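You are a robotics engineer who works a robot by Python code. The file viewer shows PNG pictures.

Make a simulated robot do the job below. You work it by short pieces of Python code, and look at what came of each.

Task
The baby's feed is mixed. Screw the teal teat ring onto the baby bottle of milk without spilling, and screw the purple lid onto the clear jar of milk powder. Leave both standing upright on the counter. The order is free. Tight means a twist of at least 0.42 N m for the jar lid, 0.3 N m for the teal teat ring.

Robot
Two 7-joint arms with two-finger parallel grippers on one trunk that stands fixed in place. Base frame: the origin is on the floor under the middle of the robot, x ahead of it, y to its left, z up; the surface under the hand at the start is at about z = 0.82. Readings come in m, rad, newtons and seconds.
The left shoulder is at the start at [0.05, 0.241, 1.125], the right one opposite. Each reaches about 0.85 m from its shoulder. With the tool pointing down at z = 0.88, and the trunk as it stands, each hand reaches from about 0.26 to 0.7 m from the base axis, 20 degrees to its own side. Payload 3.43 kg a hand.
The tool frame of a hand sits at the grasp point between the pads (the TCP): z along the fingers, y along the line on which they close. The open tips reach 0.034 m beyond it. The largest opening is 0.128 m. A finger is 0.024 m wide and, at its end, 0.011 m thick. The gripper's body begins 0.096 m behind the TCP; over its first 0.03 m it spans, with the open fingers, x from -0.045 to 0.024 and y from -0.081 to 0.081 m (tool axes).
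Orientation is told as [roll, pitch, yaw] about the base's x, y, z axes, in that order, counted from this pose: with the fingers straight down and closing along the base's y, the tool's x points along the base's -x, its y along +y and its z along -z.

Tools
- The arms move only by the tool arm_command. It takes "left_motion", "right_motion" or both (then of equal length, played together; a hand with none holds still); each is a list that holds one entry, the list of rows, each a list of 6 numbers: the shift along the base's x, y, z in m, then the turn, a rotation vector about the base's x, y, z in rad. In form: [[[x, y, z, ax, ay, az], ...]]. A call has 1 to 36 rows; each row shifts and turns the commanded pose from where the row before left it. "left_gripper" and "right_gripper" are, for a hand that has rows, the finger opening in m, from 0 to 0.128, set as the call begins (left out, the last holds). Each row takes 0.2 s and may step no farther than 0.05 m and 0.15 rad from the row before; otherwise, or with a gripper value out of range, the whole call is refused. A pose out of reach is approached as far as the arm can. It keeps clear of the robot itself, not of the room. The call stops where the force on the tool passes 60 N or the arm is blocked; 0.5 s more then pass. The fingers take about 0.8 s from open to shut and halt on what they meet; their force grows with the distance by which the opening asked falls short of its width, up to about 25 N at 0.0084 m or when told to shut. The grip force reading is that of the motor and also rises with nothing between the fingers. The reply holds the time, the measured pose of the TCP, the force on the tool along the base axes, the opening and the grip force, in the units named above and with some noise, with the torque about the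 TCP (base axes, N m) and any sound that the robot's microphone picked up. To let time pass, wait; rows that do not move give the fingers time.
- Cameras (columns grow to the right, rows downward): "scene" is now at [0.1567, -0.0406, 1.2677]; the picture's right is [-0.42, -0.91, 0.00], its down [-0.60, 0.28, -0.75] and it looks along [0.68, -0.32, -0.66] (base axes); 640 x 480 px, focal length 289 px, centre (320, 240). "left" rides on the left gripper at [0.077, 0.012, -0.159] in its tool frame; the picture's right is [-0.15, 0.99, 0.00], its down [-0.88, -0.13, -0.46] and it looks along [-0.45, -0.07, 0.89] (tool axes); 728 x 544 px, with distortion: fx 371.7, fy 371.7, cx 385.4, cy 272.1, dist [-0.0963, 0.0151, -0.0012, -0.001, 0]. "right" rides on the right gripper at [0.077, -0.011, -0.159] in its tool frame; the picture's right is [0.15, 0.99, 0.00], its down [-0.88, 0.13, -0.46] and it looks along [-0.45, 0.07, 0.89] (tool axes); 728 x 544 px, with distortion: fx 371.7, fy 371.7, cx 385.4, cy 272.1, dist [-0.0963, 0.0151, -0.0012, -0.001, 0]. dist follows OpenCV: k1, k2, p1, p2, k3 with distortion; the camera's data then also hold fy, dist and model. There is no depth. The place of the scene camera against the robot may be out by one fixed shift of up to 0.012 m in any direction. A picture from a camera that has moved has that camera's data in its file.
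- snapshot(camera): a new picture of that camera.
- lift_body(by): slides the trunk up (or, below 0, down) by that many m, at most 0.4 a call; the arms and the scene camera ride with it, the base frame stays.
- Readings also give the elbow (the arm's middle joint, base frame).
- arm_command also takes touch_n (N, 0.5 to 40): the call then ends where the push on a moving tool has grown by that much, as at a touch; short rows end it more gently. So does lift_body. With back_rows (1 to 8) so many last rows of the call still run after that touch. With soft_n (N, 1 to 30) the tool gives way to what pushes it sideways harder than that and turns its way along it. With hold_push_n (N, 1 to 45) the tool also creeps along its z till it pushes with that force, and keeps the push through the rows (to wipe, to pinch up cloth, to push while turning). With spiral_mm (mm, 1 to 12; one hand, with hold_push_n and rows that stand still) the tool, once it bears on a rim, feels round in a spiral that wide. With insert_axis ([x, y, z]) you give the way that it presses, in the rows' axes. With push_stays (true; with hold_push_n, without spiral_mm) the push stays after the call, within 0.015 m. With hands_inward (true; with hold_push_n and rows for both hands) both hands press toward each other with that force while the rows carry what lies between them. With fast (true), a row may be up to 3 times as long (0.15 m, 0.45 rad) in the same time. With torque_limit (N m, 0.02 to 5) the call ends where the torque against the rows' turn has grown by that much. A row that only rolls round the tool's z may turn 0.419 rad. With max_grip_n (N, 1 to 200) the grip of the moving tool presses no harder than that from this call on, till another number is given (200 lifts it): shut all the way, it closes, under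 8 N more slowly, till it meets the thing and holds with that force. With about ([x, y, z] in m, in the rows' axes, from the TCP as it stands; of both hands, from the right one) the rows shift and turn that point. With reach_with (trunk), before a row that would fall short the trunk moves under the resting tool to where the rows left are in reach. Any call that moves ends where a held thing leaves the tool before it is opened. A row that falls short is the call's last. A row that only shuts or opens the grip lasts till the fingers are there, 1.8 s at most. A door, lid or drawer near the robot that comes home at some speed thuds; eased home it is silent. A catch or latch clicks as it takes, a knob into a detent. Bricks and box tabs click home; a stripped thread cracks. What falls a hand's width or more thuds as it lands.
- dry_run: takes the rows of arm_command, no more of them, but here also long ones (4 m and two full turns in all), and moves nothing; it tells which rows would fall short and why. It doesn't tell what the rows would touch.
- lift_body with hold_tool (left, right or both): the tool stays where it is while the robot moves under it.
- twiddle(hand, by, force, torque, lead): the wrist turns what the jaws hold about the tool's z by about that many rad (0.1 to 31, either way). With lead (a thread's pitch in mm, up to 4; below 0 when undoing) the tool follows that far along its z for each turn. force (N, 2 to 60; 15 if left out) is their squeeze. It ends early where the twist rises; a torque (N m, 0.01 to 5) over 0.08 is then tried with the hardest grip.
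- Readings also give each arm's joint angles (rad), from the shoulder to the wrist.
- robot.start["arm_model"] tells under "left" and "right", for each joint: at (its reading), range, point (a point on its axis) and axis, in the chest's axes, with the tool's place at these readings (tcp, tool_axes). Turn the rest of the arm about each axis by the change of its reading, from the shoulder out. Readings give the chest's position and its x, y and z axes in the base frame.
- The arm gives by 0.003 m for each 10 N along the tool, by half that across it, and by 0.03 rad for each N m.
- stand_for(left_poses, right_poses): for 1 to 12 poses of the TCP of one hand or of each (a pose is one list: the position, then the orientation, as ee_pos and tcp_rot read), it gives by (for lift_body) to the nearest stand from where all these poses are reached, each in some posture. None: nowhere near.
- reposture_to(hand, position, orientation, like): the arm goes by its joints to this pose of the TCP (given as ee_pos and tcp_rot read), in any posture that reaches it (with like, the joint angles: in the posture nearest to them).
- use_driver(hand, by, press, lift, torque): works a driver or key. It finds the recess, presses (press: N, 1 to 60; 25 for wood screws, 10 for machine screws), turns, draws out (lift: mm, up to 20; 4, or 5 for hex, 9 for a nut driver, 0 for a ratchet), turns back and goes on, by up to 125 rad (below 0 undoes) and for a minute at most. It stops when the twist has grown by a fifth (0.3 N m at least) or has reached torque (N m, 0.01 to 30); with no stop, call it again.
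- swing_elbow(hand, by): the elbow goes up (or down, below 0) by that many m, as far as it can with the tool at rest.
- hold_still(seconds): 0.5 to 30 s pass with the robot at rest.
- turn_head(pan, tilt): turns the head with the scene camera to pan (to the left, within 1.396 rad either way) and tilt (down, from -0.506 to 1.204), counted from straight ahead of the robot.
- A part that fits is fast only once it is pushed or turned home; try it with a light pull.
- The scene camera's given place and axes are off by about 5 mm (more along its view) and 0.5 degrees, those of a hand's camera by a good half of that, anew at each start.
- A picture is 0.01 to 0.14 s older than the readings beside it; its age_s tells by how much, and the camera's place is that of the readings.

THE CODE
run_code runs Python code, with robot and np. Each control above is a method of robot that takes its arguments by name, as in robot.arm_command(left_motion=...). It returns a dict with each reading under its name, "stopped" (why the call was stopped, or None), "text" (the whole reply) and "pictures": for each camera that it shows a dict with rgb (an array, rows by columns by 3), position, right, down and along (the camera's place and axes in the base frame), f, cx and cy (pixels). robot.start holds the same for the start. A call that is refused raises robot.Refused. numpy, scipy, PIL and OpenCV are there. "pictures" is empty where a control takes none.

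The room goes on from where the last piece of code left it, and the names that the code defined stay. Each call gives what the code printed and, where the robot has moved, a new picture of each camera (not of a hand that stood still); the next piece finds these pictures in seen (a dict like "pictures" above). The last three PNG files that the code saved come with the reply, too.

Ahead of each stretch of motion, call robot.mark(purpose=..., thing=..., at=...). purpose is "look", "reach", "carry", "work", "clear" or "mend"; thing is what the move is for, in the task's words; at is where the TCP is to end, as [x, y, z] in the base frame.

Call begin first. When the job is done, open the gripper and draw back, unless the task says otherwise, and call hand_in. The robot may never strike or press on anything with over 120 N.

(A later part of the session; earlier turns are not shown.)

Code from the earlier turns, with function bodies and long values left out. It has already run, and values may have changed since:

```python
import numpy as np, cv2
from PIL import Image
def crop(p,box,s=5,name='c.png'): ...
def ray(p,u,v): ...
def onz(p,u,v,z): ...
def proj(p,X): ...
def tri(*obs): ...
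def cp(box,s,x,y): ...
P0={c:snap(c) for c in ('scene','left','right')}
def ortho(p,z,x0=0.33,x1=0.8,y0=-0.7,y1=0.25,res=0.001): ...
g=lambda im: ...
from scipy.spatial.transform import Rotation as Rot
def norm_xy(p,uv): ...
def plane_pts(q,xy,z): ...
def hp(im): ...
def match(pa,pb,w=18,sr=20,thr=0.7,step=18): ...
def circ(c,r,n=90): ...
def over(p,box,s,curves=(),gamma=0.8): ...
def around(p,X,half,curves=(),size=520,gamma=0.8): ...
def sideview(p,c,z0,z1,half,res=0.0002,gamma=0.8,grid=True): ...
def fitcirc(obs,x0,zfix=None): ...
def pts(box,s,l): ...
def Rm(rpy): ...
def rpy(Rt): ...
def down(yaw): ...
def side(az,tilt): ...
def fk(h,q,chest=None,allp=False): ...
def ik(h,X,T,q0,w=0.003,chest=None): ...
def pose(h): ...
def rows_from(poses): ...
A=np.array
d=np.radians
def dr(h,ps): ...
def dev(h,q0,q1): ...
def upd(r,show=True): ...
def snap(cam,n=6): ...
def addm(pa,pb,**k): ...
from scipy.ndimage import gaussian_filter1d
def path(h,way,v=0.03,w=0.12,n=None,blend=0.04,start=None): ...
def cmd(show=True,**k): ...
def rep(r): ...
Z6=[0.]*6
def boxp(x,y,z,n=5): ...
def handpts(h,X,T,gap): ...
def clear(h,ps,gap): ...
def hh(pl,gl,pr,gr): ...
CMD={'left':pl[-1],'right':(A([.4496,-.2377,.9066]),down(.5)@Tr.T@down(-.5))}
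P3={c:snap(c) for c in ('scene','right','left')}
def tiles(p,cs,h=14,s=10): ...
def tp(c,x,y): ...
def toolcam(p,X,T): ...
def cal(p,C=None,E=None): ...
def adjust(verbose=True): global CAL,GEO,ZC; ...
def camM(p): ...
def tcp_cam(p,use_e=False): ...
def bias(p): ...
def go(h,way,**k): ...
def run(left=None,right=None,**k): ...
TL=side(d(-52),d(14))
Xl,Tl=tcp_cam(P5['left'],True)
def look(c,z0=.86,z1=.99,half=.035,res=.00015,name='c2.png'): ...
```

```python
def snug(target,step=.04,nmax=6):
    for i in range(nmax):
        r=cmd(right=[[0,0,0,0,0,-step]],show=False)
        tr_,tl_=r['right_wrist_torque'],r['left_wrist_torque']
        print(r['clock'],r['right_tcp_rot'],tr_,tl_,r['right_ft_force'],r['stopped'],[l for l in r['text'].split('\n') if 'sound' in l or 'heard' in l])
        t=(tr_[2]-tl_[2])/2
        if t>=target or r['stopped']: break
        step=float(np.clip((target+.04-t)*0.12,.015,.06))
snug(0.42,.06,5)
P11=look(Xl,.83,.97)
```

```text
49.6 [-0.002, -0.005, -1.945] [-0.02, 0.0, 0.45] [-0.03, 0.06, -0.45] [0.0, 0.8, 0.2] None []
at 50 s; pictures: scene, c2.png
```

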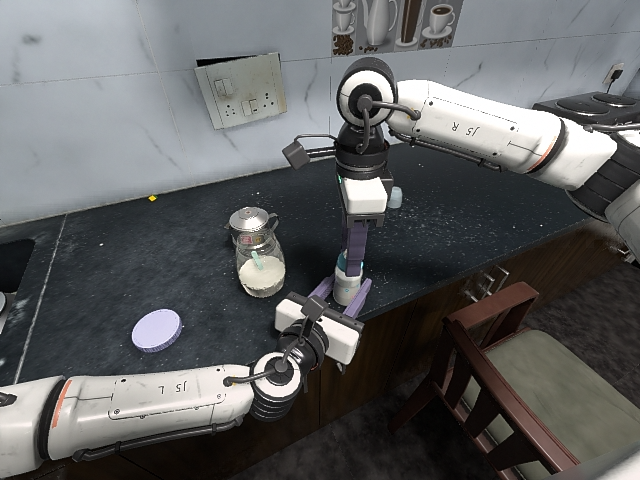

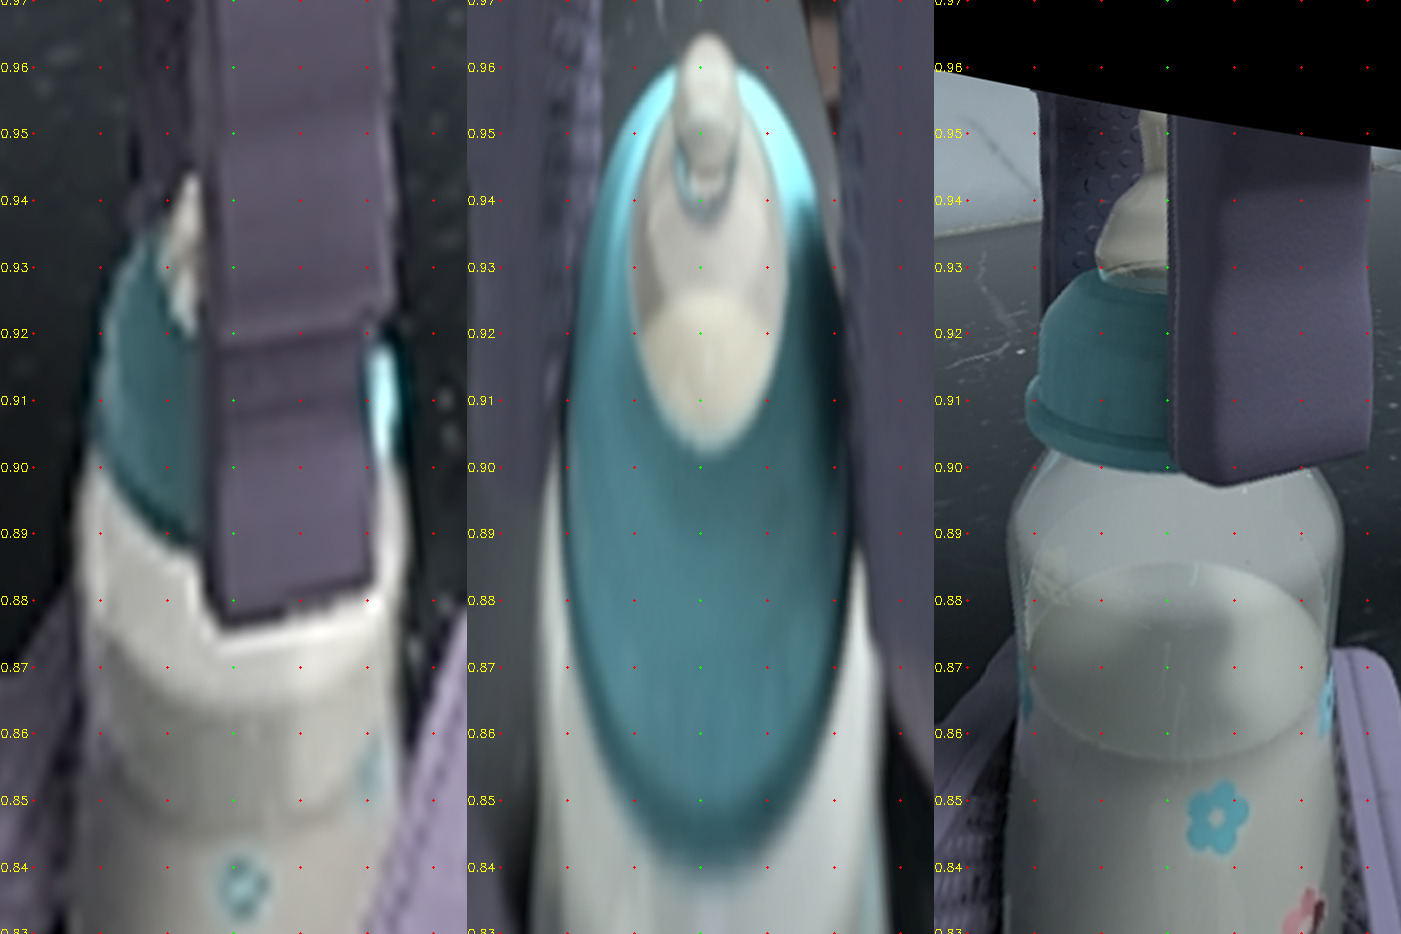

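```python
lid=fitcirc([(P0['left'],pts((230,170),4,[(848,215),(875,150),(930,100),(1000,84),(1055,102),(865,280),(910,322),(970,336),(1030,322)])),
 (P0['scene'],pts((120,180),5,[(61,780),(85,720),(150,665),(230,647),(285,670),(300,710),(270,770),(200,825),(130,843),(80,825)])),
 (P0['right'],pts((450,230),4,[(995,335),(1010,290),(1055,247),(1100,227),(1010,372),(1050,386),(1100,372)]))],[.513,.088,.84,.037]); print('lid',lid)
jar=fitcirc([(P0['left'],pts((230,170),4,[(99,600),(125,655),(180,693),(240,705),(300,695),(350,660),(105,535)])),
 (P0['right'],pts((450,230),4,[(885,455),(868,498),(830,537),(780,557),(875,415)]))],[.545,-.108,.937,.035]); print('jar',jar)
print('pot top',tri((cal(P3['scene']),249,212),(cal(P3['left']),60,158)))
J=A([.548,-.106])
Image.fromarray(np.hstack([sideview(p,J,0.79,0.98,0.055,res=.0003) for p in (P3['scene'],P3['left'],P0['left'],P0['right'])])).save('c1.png')
Image.fromarray(np.hstack([sideview(p,lid[0],0.74,0.93,0.05,res=.00025) for p in (P3['scene'],P0['left'],P0['right'])])).save('c2.png')
OBJ={'jar':(*J,.045,.937),'pot':(.67,-.122,.055,.92),'lid':(*lid[0][:2],.038,.835),'bottle':(.4493,-.238,.026,.93),'teat':(.4493,-.238,.011,.958)}
CMD['right']=(pose('right')[0],down(-1.96))
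TJ=side(d(-22),d(14)); GJ=A([*J,.86]); print(CMD['left'][0])
pl=go('left',[(CMD['left'][0]-.082*TL[:,2],side(d(-50),d(14))),([.405,-.085,.885],side(d(-28),d(14))),(GJ-.08*TJ[:,2],TJ),(GJ,TJ)],n=22,blend=.035,w=.25)
LG=A([lid[0][0],lid[0][1]+.001,.868])
pr=go('right',[([.4497,-.2376,1.02],down(-1.9)),([.54,-.1,1.03],down(-1.5)),([*LG[:2],1.02],down(-1.2)),(LG,down(-1.1))],n=22,blend=.04,w=.25)
print(clear('left',pl,.112),clear('right',pr,.098),hh(pl,.112,pr,.098))
print(np.linalg.norm(A(rows_from(pr))[:,:3],axis=1).max(),np.linalg.norm(A(rows_from(pl))[:,3:],axis=1).max())
print(robot.dry_run(left_motion=[rows_from(pl)],right_motion=[rows_from(pr)])['text'])
```

```text
lid (array([0.521 , 0.0919, 0.8324, 0.0373]), 0.63)
jar (array([ 0.548 , -0.1062,  0.9384,  0.0323]), 0.52)
pot top (array([ 0.666 , -0.1239,  0.9119]), [0.0021, 0.0021])
[ 0.4498 -0.2383  0.85  ]
{'jar': 0.011, 'pot': 0.032, 'lid': 0.053, 'bottle': 0.029, 'teat': 0.044, 'counter': 0.008} {'jar': 0.055, 'pot': 0.078, 'lid': 0.012, 'bottle': 0.024, 'teat': 0.039, 'counter': 0.012} 0.032
0.029259014427646918 0.06799161667989169
every row is in reach
at 50 s; pictures: scene, c1.png, c2.png
```

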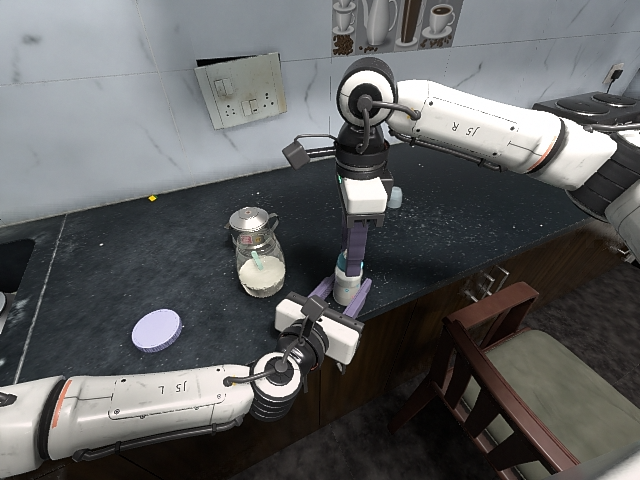

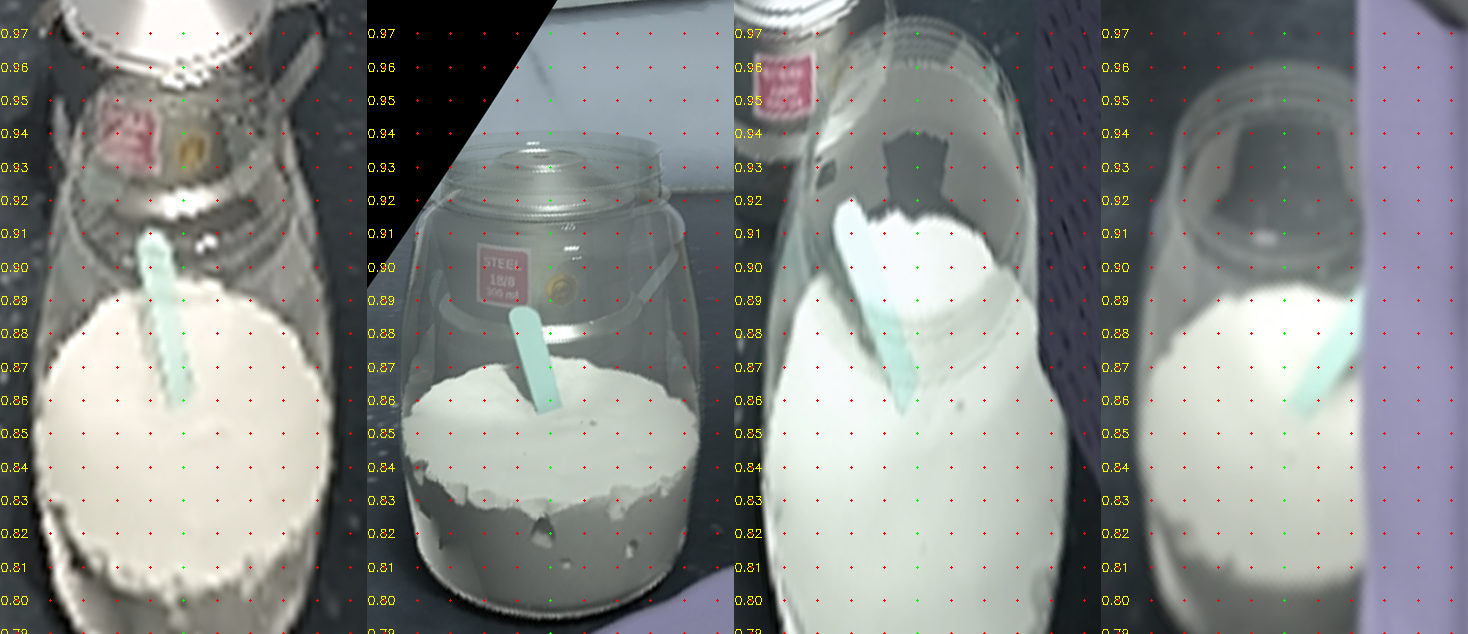

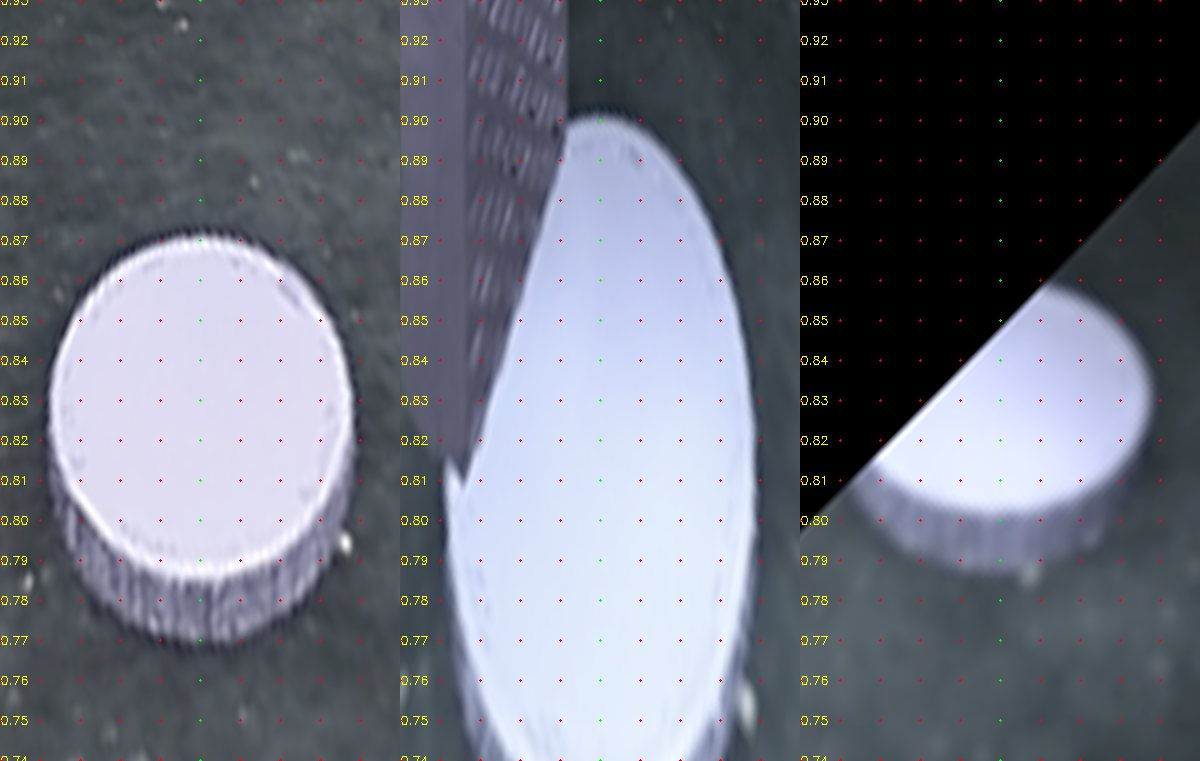

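```python
pl=go('left',[(CMD['left'][0]-.082*TL[:,2],side(d(-50),d(14))),([.405,-.085,.885],side(d(-28),d(14))),(GJ-.08*TJ[:,2],TJ),(GJ,TJ)],n=19,blend=.035,w=.25); pl=[pl[0]]*3+pl
pr=go('right',[([.4497,-.2376,1.02],down(-1.9)),([.55,-.11,1.035],down(-1.55)),([*LG[:2],1.02],down(-1.25)),(LG,down(-1.1))],n=22,blend=.04,w=.25)
print([float(hh([a],.112,[b],.098)) for a,b in zip(pl,pr)],clear('left',pl,.112))
t=robot.dry_run(left_motion=[rows_from(pl)],right_motion=[rows_from(pr)])['text']; print(t)
if t.startswith('every') and hh(pl,.112,pr,.098)>.025:
    robot.mark(purpose='clear',thing='teal teat ring',at=pose('right')[0].tolist())
    cmd(right=[Z6],right_gripper=0.06)
    robot.mark(purpose='reach',thing='purple lid',at=LG.tolist())
    run(left=pl,right=pr,left_gripper=.112,right_gripper=.098)
```

```text
[0.032, 0.038, 0.053, 0.056, 0.061, 0.07, 0.089, 0.111, 0.114, 0.118, 0.117, 0.112, 0.107, 0.103, 0.099, 0.093, 0.077, 0.057, 0.042, 0.038, 0.036, 0.034, 0.033] {'jar': 0.011, 'pot': 0.032, 'lid': 0.053, 'bottle': 0.029, 'teat': 0.044, 'counter': 0.008}
every row is in reach
clock: 50.3
left_ee_pos: [0.4488, -0.2358, 0.8488]
left_tcp_rot: [-0.012, 1.322, 2.206]
left_ft_force: [0.3, 0.2, 0.9]
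left_mean force: [0.5, -0.45, -0.13]
left_wrist_torque: [-0.05, -0.05, -0.02]
left_finger_gap: 0.0478
left_grip_force: 25.1
left_joint angles: [1.216, 0.014, -1.932, 1.62, -0.36, -0.784, -1.363]
right_ee_pos: [0.4502, -0.2381, 0.9456]
right_tcp_rot: [-0.002, -0.004, -1.963]
right_ft_force: [0.5, 0.4, -0.5]
right_mean force: [-0.54, 0.28, 0.03]
right_wrist_torque: [-0.02, -0.02, 0.01]
right_finger_gap: 0.0602
right_grip_force: 0.0
right_joint angles: [1.501, 0.866, -1.295, 1.827, -1.557, 1.801, -0.222]
right joints allow a turn about the tool's z of: [3.142, -2.793] 
--
clock: 55.2
left_ee_pos: [0.5462, -0.1035, 0.8584]
left_tcp_rot: [-0.007, 1.322, 2.735]
left_ft_force: [0.6, -0.1, -0.1]
left_wrist_torque: [-0.01, 0.0, 0.03]
left_finger_gap: 0.1118
left_grip_force: 0.1
left_joint angles: [1.183, 0.164, -1.838, 1.682, -0.264, -1.187, -1.386]
right_ee_pos: [0.5211, 0.0937, 0.8659]
right_tcp_rot: [-0.002, -0.004, -1.1]
right_ft_force: [-0.2, 0.0, -0.1]
right_wrist_torque: [0.03, 0.0, 0.03]
right_finger_gap: 0.0982
right_grip_force: 0.1
right_joint angles: [1.56, -0.236, -1.641, 0.782, -1.531, 1.52, -1.025]
left joints allow a turn about the tool's z of: [2.443, -3.142]
right joints allow a turn about the tool's z of: [4.014, -1.92] 
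--
at 55 s; pictures: scene, right, left
```

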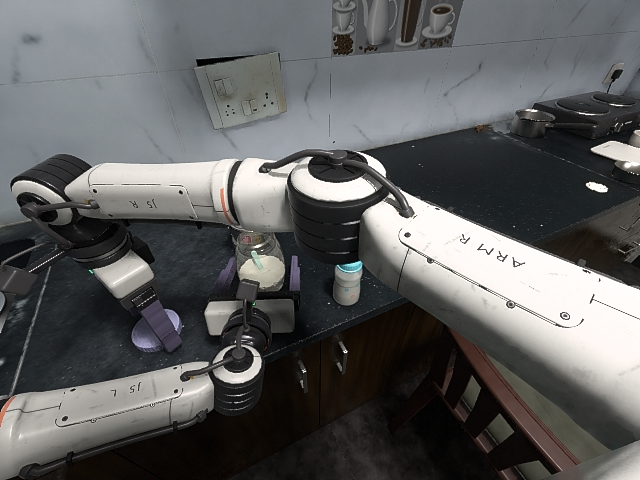

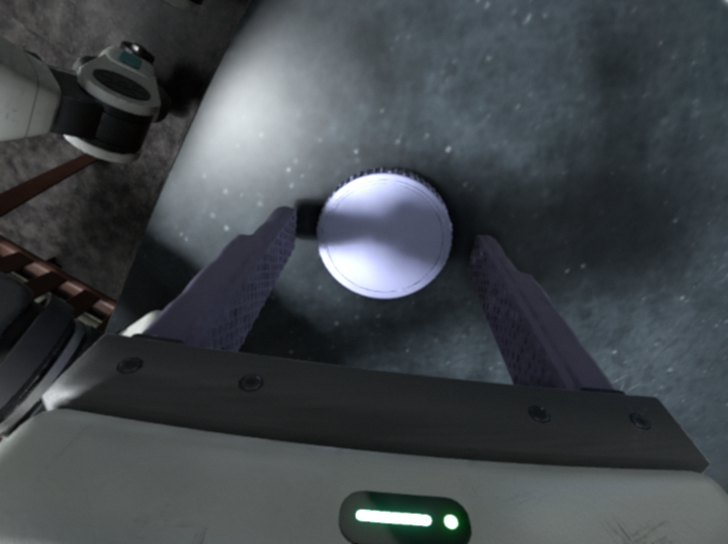

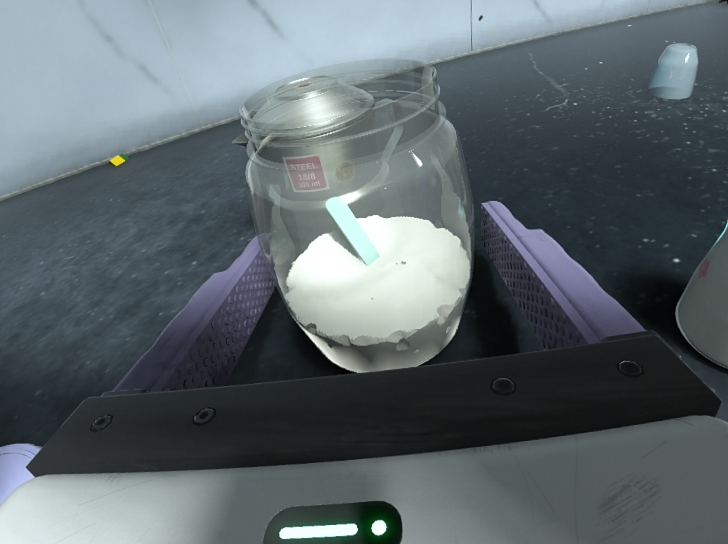

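```python
Q0={c:snap(c) for c in ('scene','right','left')}
addm(Q0['right'],P0['left']); addm(Q0['right'],P3['scene']); addm(Q0['left'],P0['left'],thr=.6); adjust(False)
print('bias',bias(Q0['right']),bias(Q0['left']))
Xl,Tl=tcp_cam(Q0['left'],True); Xr,Tr=tcp_cam(Q0['right'],True); print(Xl,Xr,rpy(Tr),CMD['right'][0],CMD['left'][0])
from scipy.ndimage import map_coordinates
def edgepts(p,c,r0,r1,angs):
    gq=p['rgb'].astype(float).mean(2); out=[]
    for a in angs:
        rr=np.arange(r0,r1,.1); v=map_coordinates(gq,[c[1]+rr*np.sin(a),c[0]+rr*np.cos(a)],order=3); k=np.argmin(np.gradient(gaussian_filter1d(v,5)))
        out.append((c[0]+rr[k]*np.cos(a),c[1]+rr[k]*np.sin(a)))
    return out
E=edgepts(Q0['right'],(385,235),56,74,np.linspace(0,2*np.pi,40))
for z in (.832,.8335,.835): print(z,fitcirc([(Q0['right'],E)],[.52,.09,.833,.037],z))
Es=edgepts(P3['scene'],(156,329),12,32,np.linspace(0,2*np.pi,40))
print(fitcirc([(Q0['right'],E),(P3['scene'],Es)],[.52,.09,.833,.037]))
Image.fromarray(np.hstack([sideview(p,Xl,0.79,0.98,0.06,res=.00025) for p in (Q0['scene'],Q0['left'],P3['left'])])).save('c1.png')
```

```text
matches 20
matches 59
matches 51
scene [ 0.1 -3.5 -2.2 -1.3 10.3  1.6]
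left [ 3.4 -0.4  3.8 -4.4  2.8  0.5]
right [ 0.6 -0.4  0.4  2.  -0.4 -3.6]
z 0.8193 geo [ 0.0116  0.0333  0.0007  0.023  -0.1056  0.0531  0.0291] res [0.16, 0.16, 0.28, 0.25, 0.09, 0.1, 0.1, 0.08, 0.1, 0.1, 0.07, 0.28, 0.21, 0.11, 0.13, 0.08, 0.17, 0.14, 0.11]
bias (array([-0.0004, -0.0015,  0.0001]), array([-0.0009,  0.0014,  0.0008])) (array([ 0.0002, -0.002 , -0.0014]), array([0.0005, 0.0028, 0.0015]))
[ 0.54640165 -0.10549094  0.85697529] [0.5207192  0.09222973 0.86595568] [-0.00365229 -0.00422149 -1.09919507] [0.521  0.0929 0.868 ] [ 0.548 -0.106  0.86 ]
0.832 (array([0.5203, 0.0918, 0.8255, 0.0376]), 0.39)
0.8335 (array([0.5199, 0.0923, 0.8334, 0.0373]), 0.38)
0.835 (array([0.5196, 0.0929, 0.8349, 0.0371]), 0.38)
(array([0.5201, 0.0922, 0.8331, 0.0374]), 0.33)
at 55 s; pictures: c1.png
```

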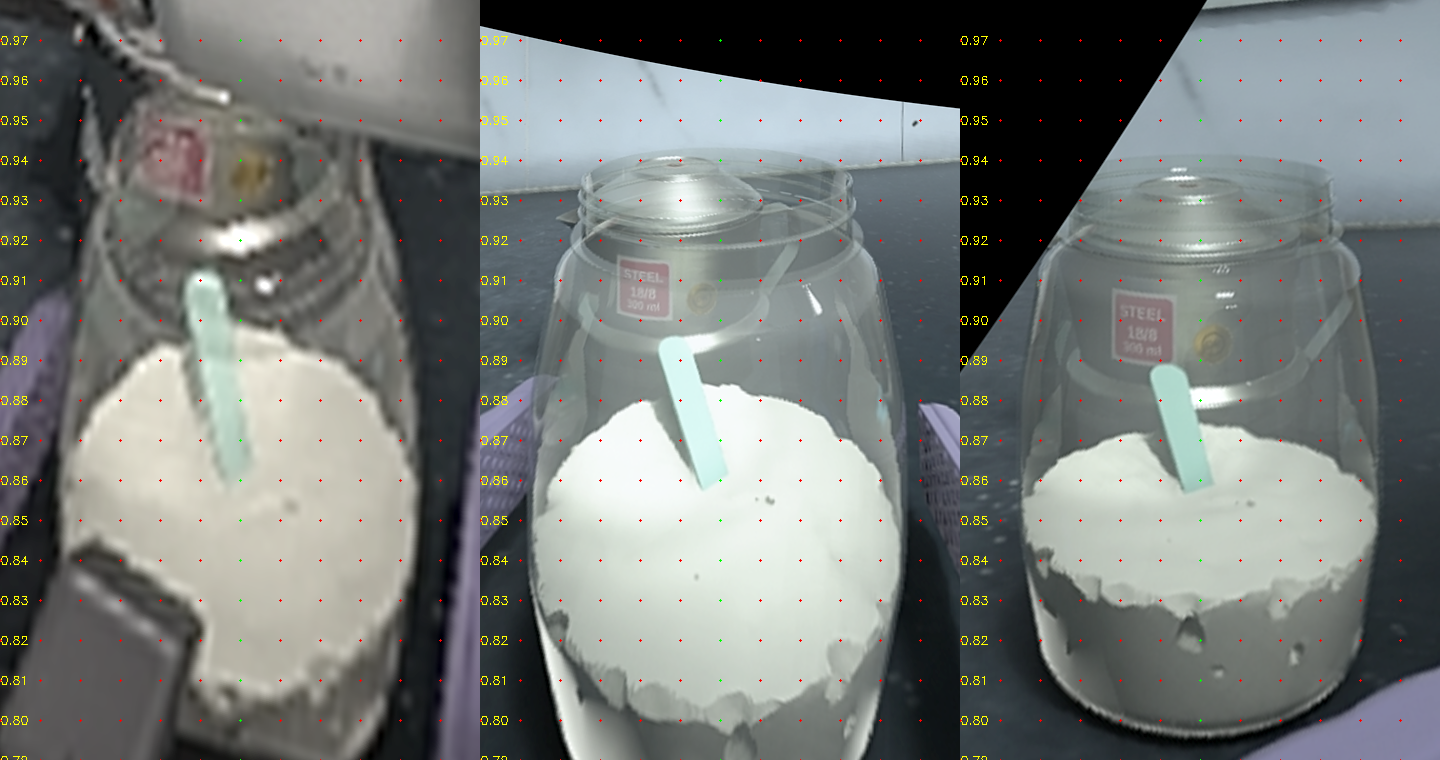

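```python
robot.mark(purpose='reach',thing='purple lid',at=[.5204,.0937,.8563])
run(right=go('right',[(CMD['right'][0]+[-.0007,0,-.0096],Rot.from_rotvec([.004,0,0]).as_matrix()@CMD['right'][1])],n=2),show=False)
CMD['right']=(CMD['right'][0],down(-1.1))
cmd(right=[Z6],left=[Z6],right_gripper=0.0,left_gripper=0.0,max_grip_n=25)
Q1={c:snap(c) for c in ('scene','right','left')}
Xl,Tl=tcp_cam(Q1['left'],True); Xr,Tr=tcp_cam(Q1['right'],True); print(Xl,Xr)
E=edgepts(Q1['right'],(385,242),58,80,np.linspace(0,2*np.pi,40)); print(fitcirc([(Q1['right'],E)],[.52,.09,.833,.037],.8333))
X0=CMD['right'][0]; tg=A([.548,-.1055,.984])
pr=go('right',[([X0[0],X0[1],1.0],down(-.75)),([tg[0],tg[1],1.008],down(.5)),(tg,down(.5))],n=19,w=.16,blend=.04)
print([float(hh([pose('left')],.087,[b],.073)) for b in pr],np.linalg.norm(A(rows_from(pr))[:,3:],axis=1).max(),A([p[0] for p in pr]).round(3))
print(robot.dry_run(right_motion=[rows_from(pr)])['text'])
```

```text
clock: 57.4
left_ee_pos: [0.5463, -0.1031, 0.8587]
left_tcp_rot: [-0.007, 1.32, 2.739]
left_ft_force: [0.7, 0.9, -0.3]
left_mean force: [-0.13, 0.15, 0.01]
left_wrist_torque: [-0.01, -0.01, -0.04]
left_finger_gap: 0.0901
left_grip_force: 24.9
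left_joint angles: [1.183, 0.164, -1.836, 1.682, -0.264, -1.187, -1.386]
right_ee_pos: [0.5201, 0.0935, 0.8572]
right_tcp_rot: [0.006, 0.001, -1.098]
right_ft_force: [-0.2, -0.6, -1.3]
right_mean force: [0.04, 0.12, 0.15]
right_wrist_torque: [0.0, 0.03, 0.0]
right_finger_gap: 0.0725
right_grip_force: 24.7
right_joint angles: [1.545, -0.22, -1.648, 0.812, -1.541, 1.497, -1.011]
left joints allow a turn about the tool's z of: [2.443, -3.142]
right joints allow a turn about the tool's z of: [4.014, -1.92] 
--
[ 0.54707758 -0.10478575  0.85752366] [0.51908387 0.09287132 0.85753011]
(array([0.5191, 0.0931, 0.8407, 0.0368]), 1.37)
[0.038, 0.038, 0.038, 0.039, 0.04, 0.041, 0.049, 0.059, 0.059, 0.058, 0.062, 0.067, 0.073, 0.07, 0.07, 0.075, 0.073, 0.071, 0.068, 0.063] 0.1254823529411766 [[ 0.52   0.093  0.858]
 [ 0.52   0.093  0.866]
 [ 0.52   0.093  0.882]
 [ 0.52   0.093  0.905]
 [ 0.52   0.093  0.929]
 [ 0.52   0.093  0.953]
 [ 0.52   0.093  0.976]
 [ 0.521  0.088  0.994]
 [ 0.523  0.073  1.   ]
 [ 0.526  0.053  1.002]
 [ 0.529  0.034  1.002]
 [ 0.531  0.014  1.003]
 [ 0.534 -0.006  1.004]
 [ 0.537 -0.026  1.005]
 [ 0.54  -0.046  1.006]
 [ 0.542 -0.066  1.006]
 [ 0.545 -0.086  1.007]
 [ 0.547 -0.1    1.001]
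 [ 0.548 -0.105  0.991]
 [ 0.548 -0.106  0.984]]
every row is in reach
at 58 s; pictures: scene, right, left
```

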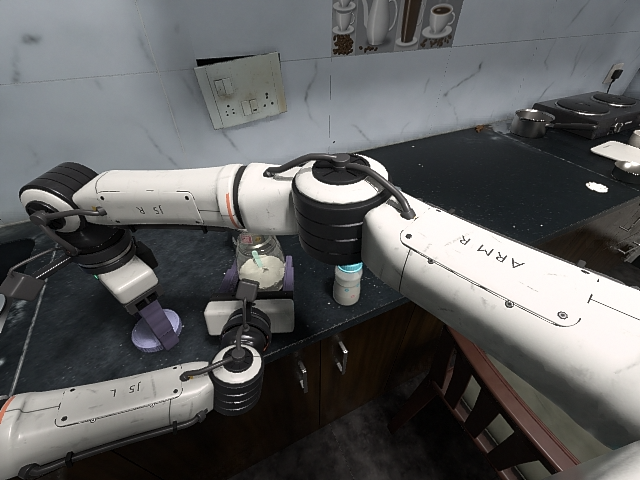

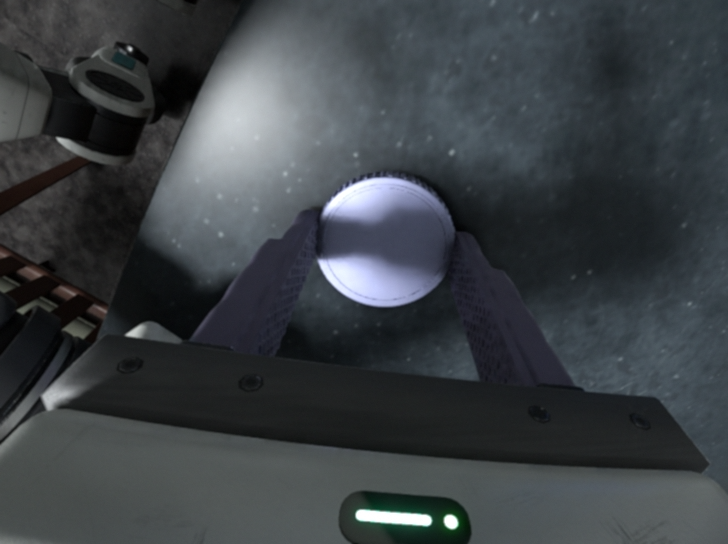

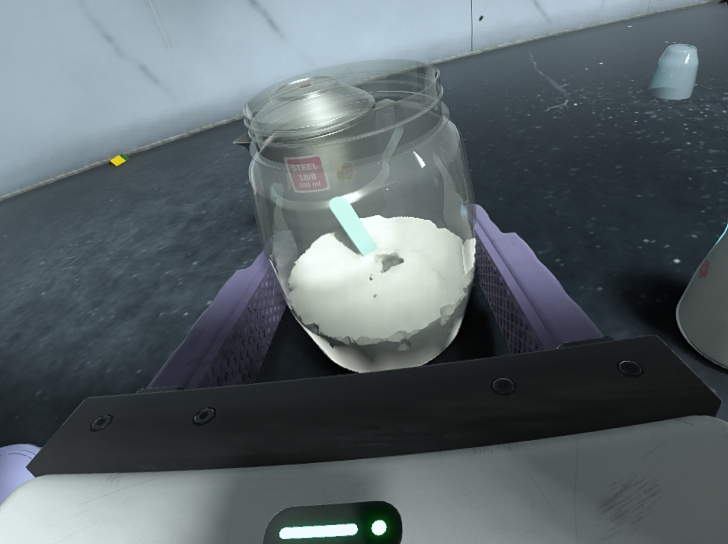

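```python
robot.mark(purpose='carry',thing='purple lid',at=tg.tolist())
run(right=pr)
Jc=A([.5478,-.1058])
Q2=look(Jc,.80,1.0,.055,.00022)
Xr,Tr=tcp_cam(Q2['right'],True); print(Xr,rpy(Tr))
crop(Q2['left'],(200,0,480,190),4,'c1.png')
```

```text
clock: 62.7
left_ee_pos: [0.5463, -0.1031, 0.8587]
left_tcp_rot: [-0.007, 1.32, 2.739]
left_ft_force: [0.0, -0.3, 0.0]
left_wrist_torque: [0.0, -0.02, 0.0]
left_finger_gap: 0.09
left_grip_force: 24.6
left_joint angles: [1.183, 0.164, -1.836, 1.682, -0.264, -1.185, -1.386]
right_ee_pos: [0.549, -0.1044, 0.984]
right_tcp_rot: [0.004, 0.002, 0.501]
right_ft_force: [0.0, 0.1, -0.8]
right_wrist_torque: [0.02, -0.02, -0.01]
right_finger_gap: 0.0725
right_grip_force: 24.4
right_joint angles: [1.714, 0.325, -1.485, 1.197, -1.489, 1.742, -2.758]
right joints allow a turn about the tool's z of: [5.76, -0.175] 
--
[ 0.54866658 -0.10592336  0.98397305] [2.69271647e-03 1.03348992e-04 5.00425898e-01]
at 63 s; pictures: scene, right, c2.png, c1.png
```

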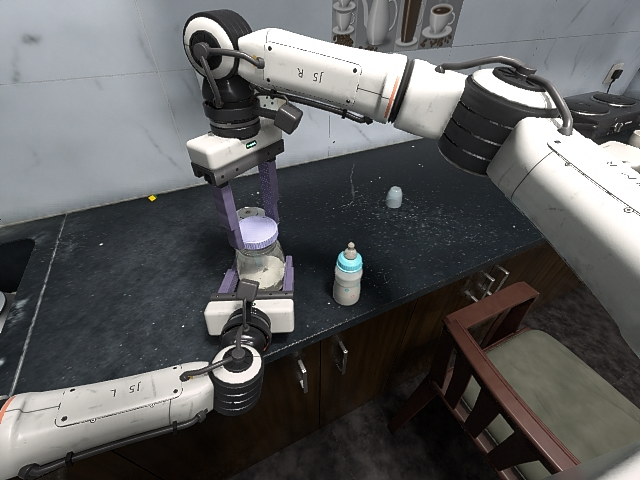

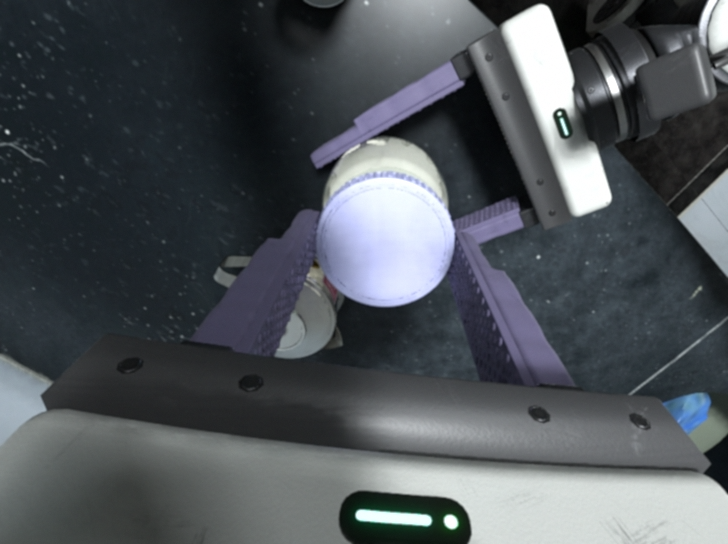

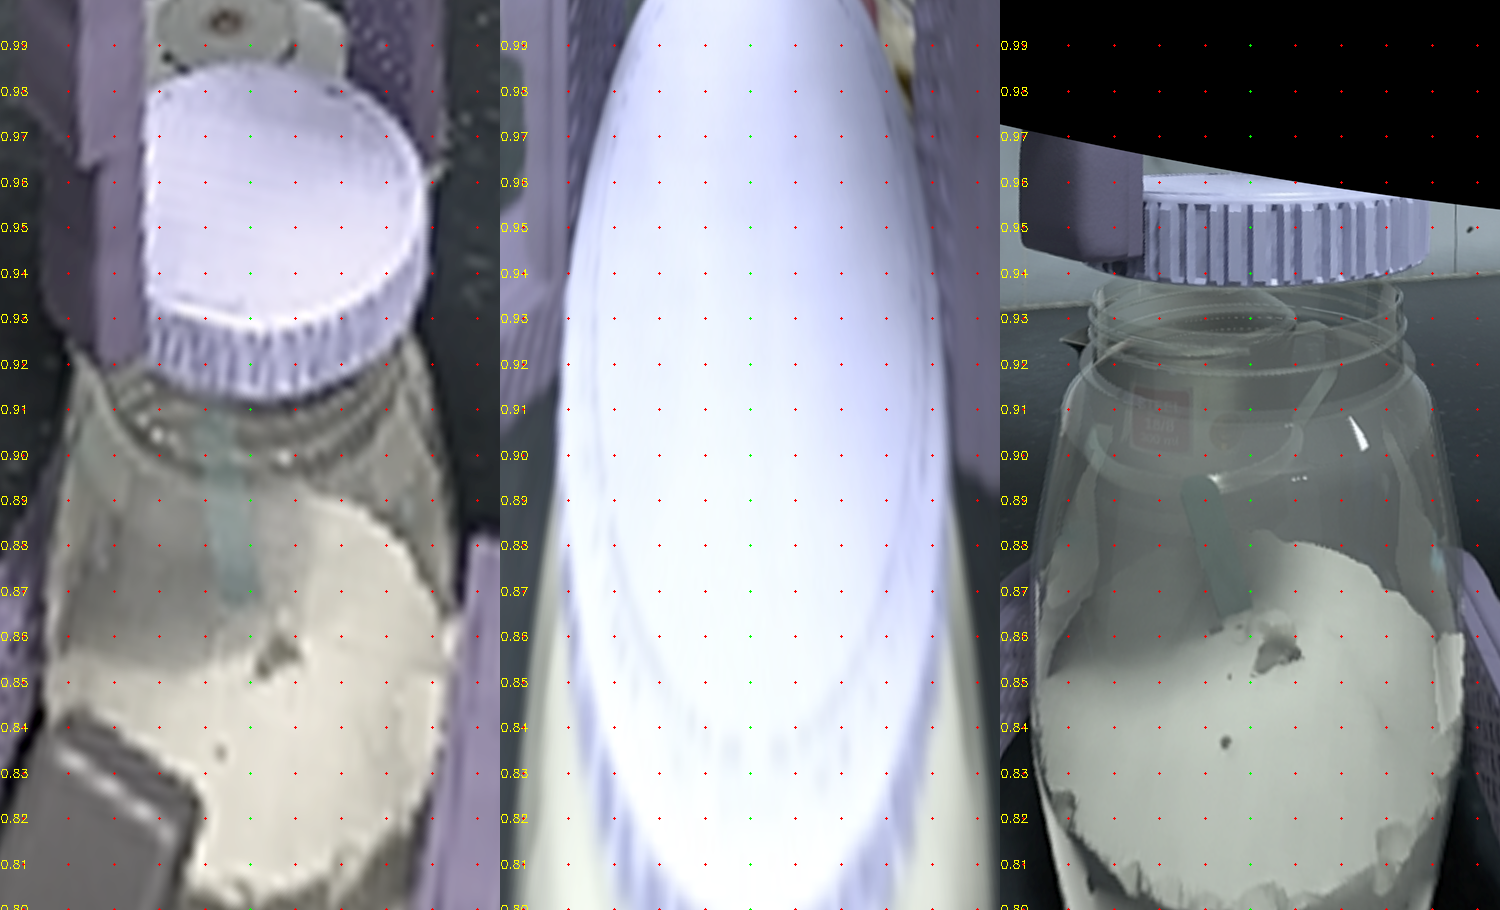

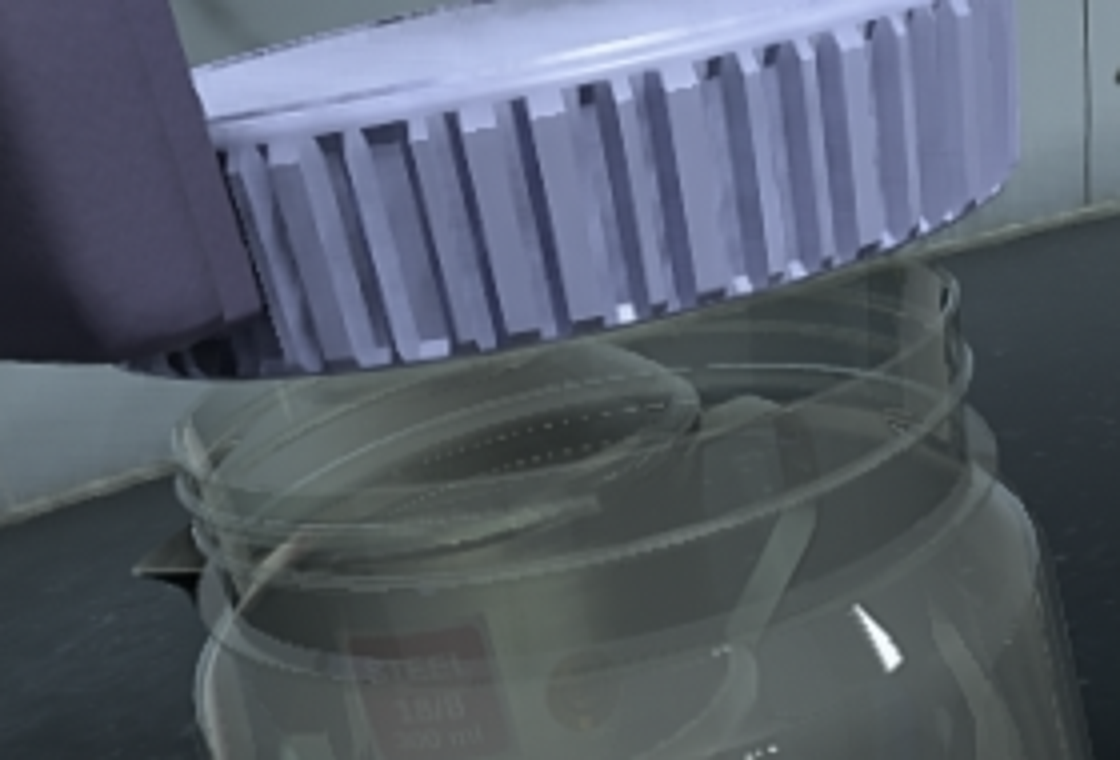

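```python
robot.mark(purpose='carry',thing='purple lid',at=[.549,-.1036,.967])
r=cmd(right=[[.0001,.0009,-.006,0,0,0]]+[[0,0,-.003,0,0,0]]*2+[[0,0,-.002,0,0,0]]*7,touch_n=3.0)
Q3=look(Jc,.80,1.0,.055,.00022)
```

```text
clock: 65.3
left_ee_pos: [0.5458, -0.1032, 0.8588]
left_tcp_rot: [-0.007, 1.322, 2.739]
left_ft_force: [-1.1, -0.6, 0.3]
left_wrist_torque: [-0.04, -0.02, 0.02]
left_finger_gap: 0.0902
left_grip_force: 24.9
left_joint angles: [1.183, 0.164, -1.836, 1.684, -0.265, -1.189, -1.386]
right_ee_pos: [0.5493, -0.1038, 0.9665]
right_tcp_rot: [0.004, 0.0, 0.499]
right_ft_force: [1.3, -0.1, 0.1]
right_wrist_torque: [0.01, 0.02, 0.03]
right_finger_gap: 0.0725
right_grip_force: 25.4
right_joint angles: [1.686, 0.333, -1.496, 1.216, -1.504, 1.712, -2.749]
right joints allow a turn about the tool's z of: [5.76, -0.175]
stopped in row 8 (right hand): the force on the tool changed by as much as was asked; the commanded pose now lies on the row's line, as far along as the tool got 
--
at 66 s; pictures: scene, right, c2.png
```

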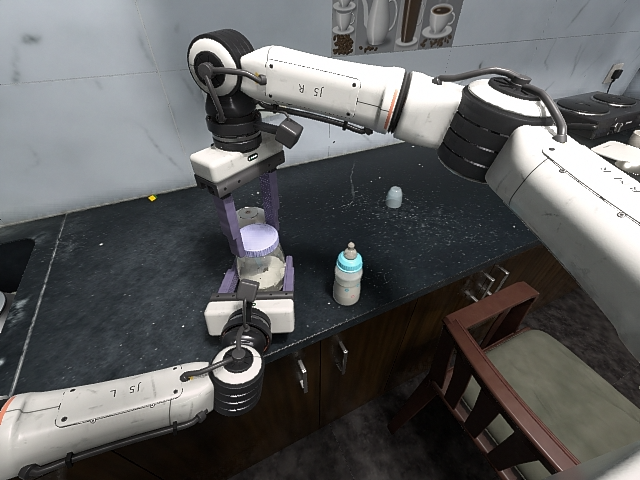

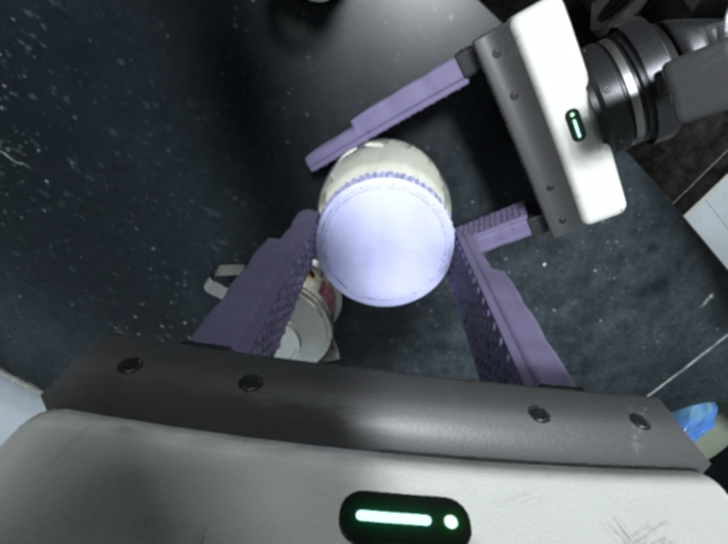

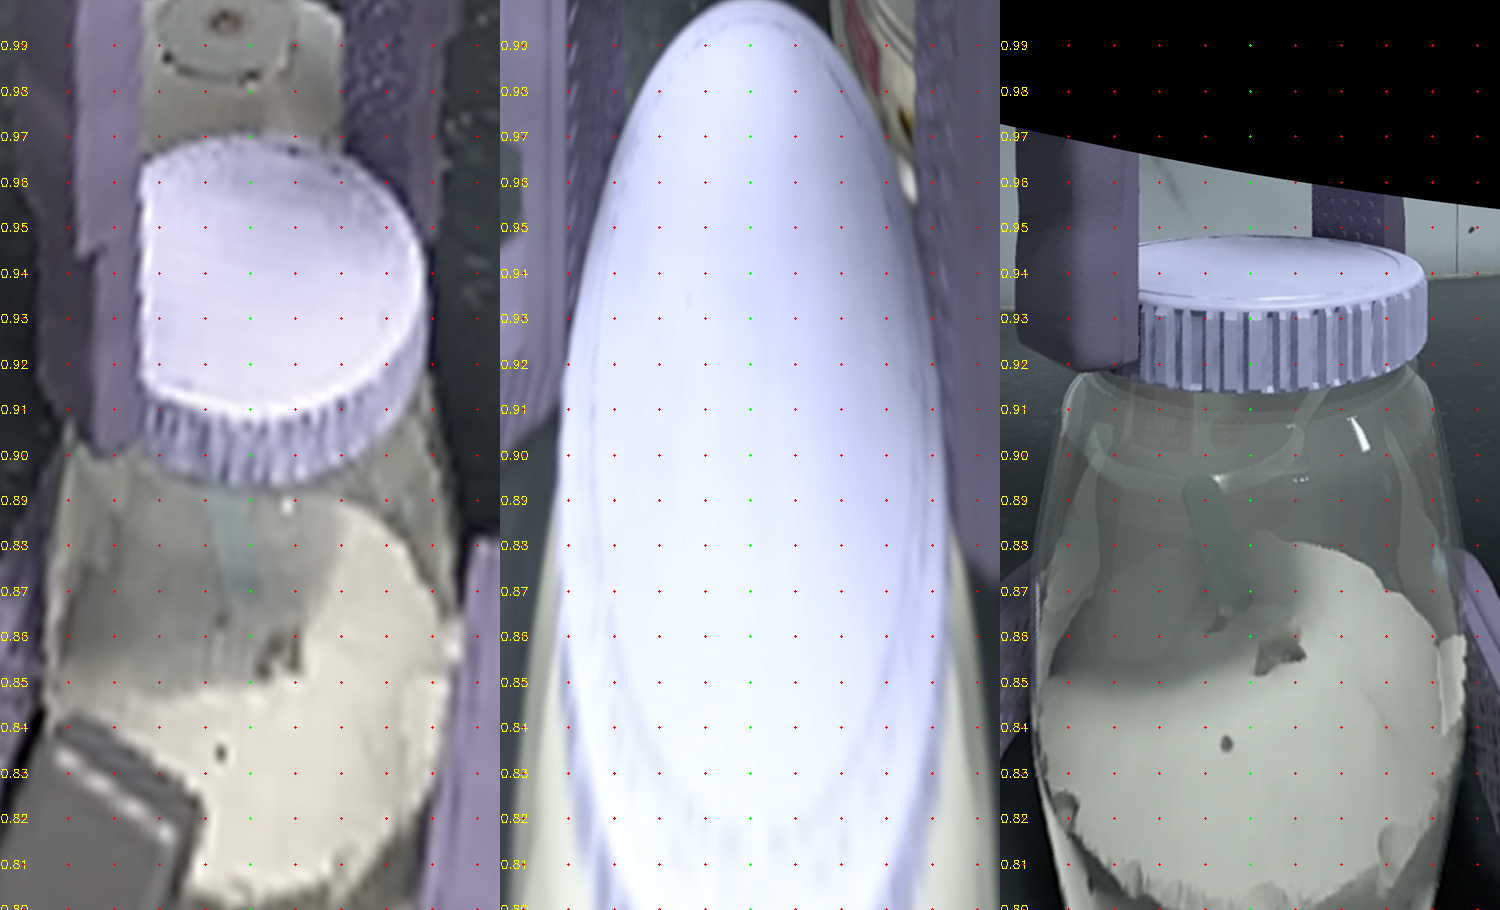

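```python
robot.mark(purpose='work',thing='purple lid',at=[.549,-.1038,.963])
r=cmd(right=[[-.0003,0,0,0,0,-.12]]+[[0,0,0,0,0,-.24]]*14+[[0,0,0,0,0,-.1]]*21,hold_push_n=4,torque_limit=0.4)
Q4=look(Jc,.80,1.0,.055,.00022)
```

```text
clock: 71.5
left_ee_pos: [0.5458, -0.1034, 0.8588]
left_tcp_rot: [-0.01, 1.321, 2.734]
left_ft_force: [-0.8, -1.0, -1.2]
left_wrist_torque: [-0.01, -0.04, 0.4]
left_finger_gap: 0.0903
left_grip_force: 24.6
left_joint angles: [1.183, 0.164, -1.836, 1.686, -0.264, -1.187, -1.388]
right_ee_pos: [0.5463, -0.1042, 0.9644]
right_tcp_rot: [0.003, 0.001, 2.324]
right_ft_force: [0.4, 0.7, 0.3]
right_wrist_torque: [0.02, -0.01, -0.35]
right_finger_gap: 0.0725
right_grip_force: 24.6
right_joint angles: [1.717, 0.333, -1.56, 1.223, -1.461, 1.676, 1.712]
right joints allow a turn about the tool's z of: [1.222, -4.712]
stopped in row 26 (right hand): the torque grew by the amount asked; the commanded pose is now the measured one 
--
at 72 s; pictures: scene, right, c2.png
```

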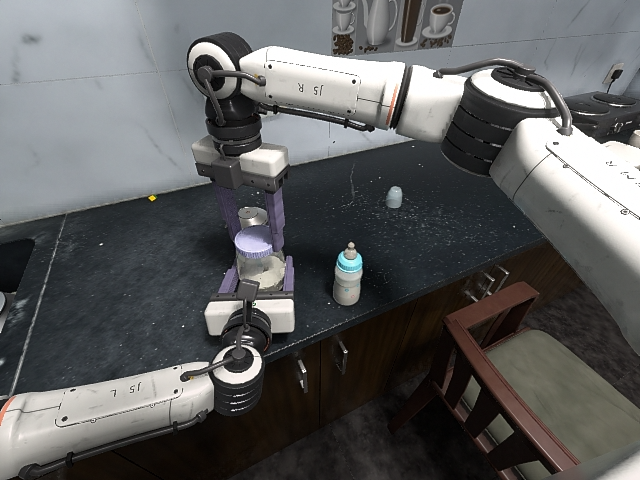

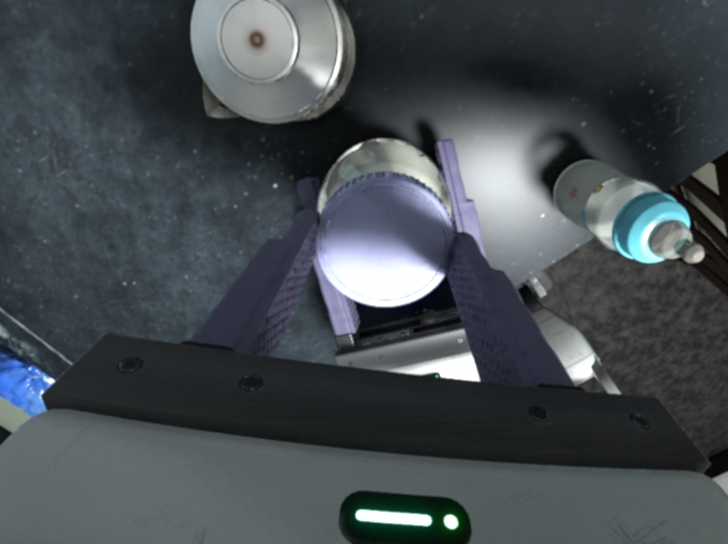

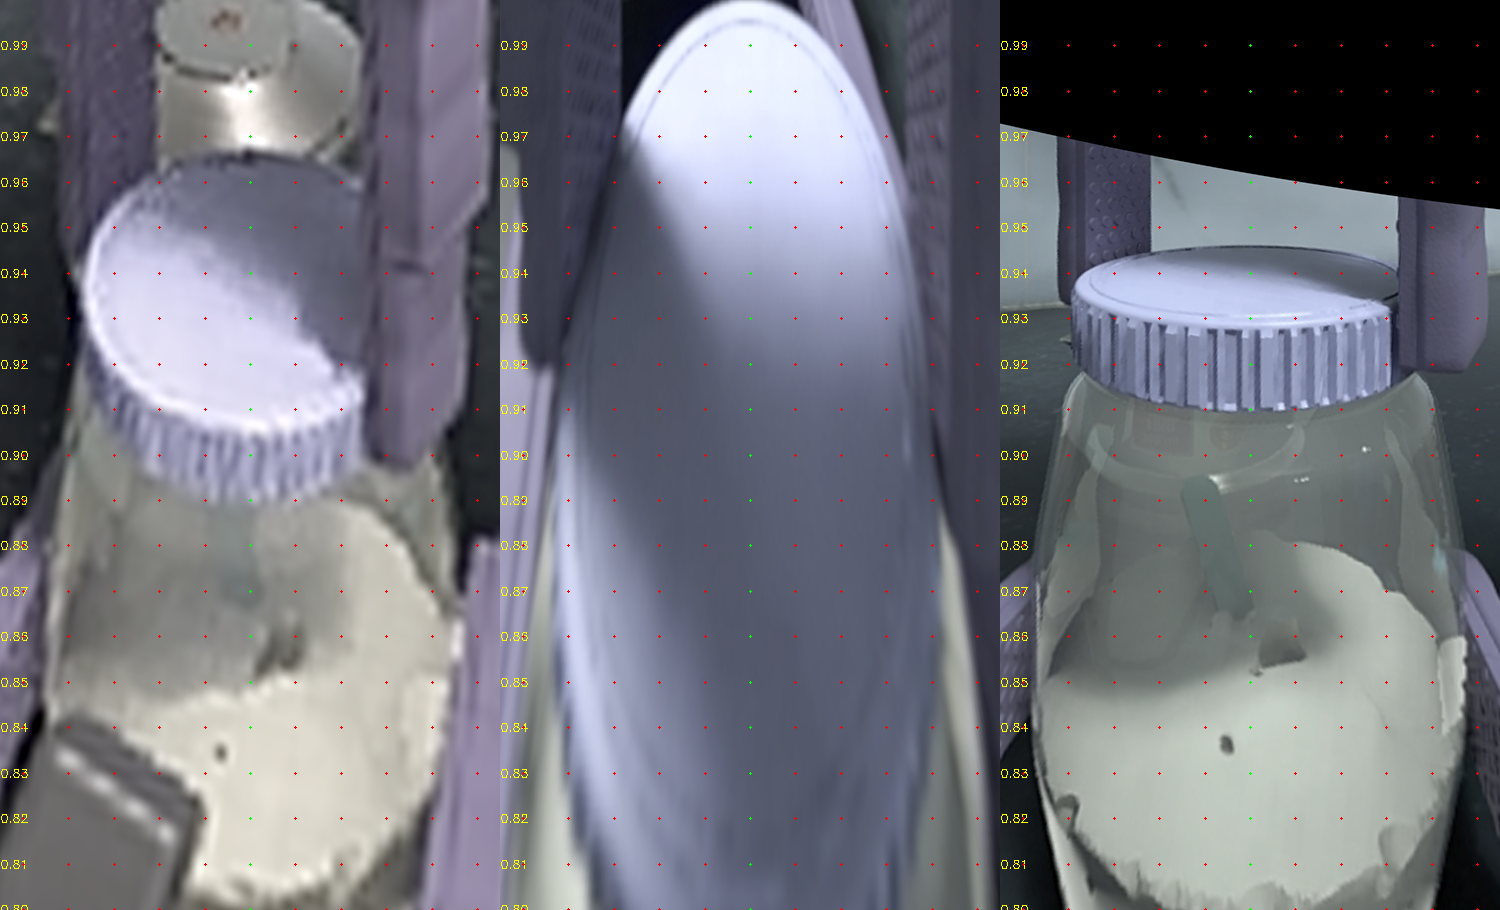

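```python
snug(0.56,.08,4)
Q5=look(Jc,.80,1.0,.055,.00022)
```

```text
74.8 [0.009, 0.004, 2.292] [0.01, 0.0, 0.49] [-0.01, 0.07, -0.5] [-1.0, -1.5, 0.6] None []
75.5 [0.003, 0.004, 2.252] [0.03, -0.06, 0.57] [-0.02, 0.02, -0.58] [-0.2, -0.2, 0.4] None []
at 76 s; pictures: scene, right, c2.png
```

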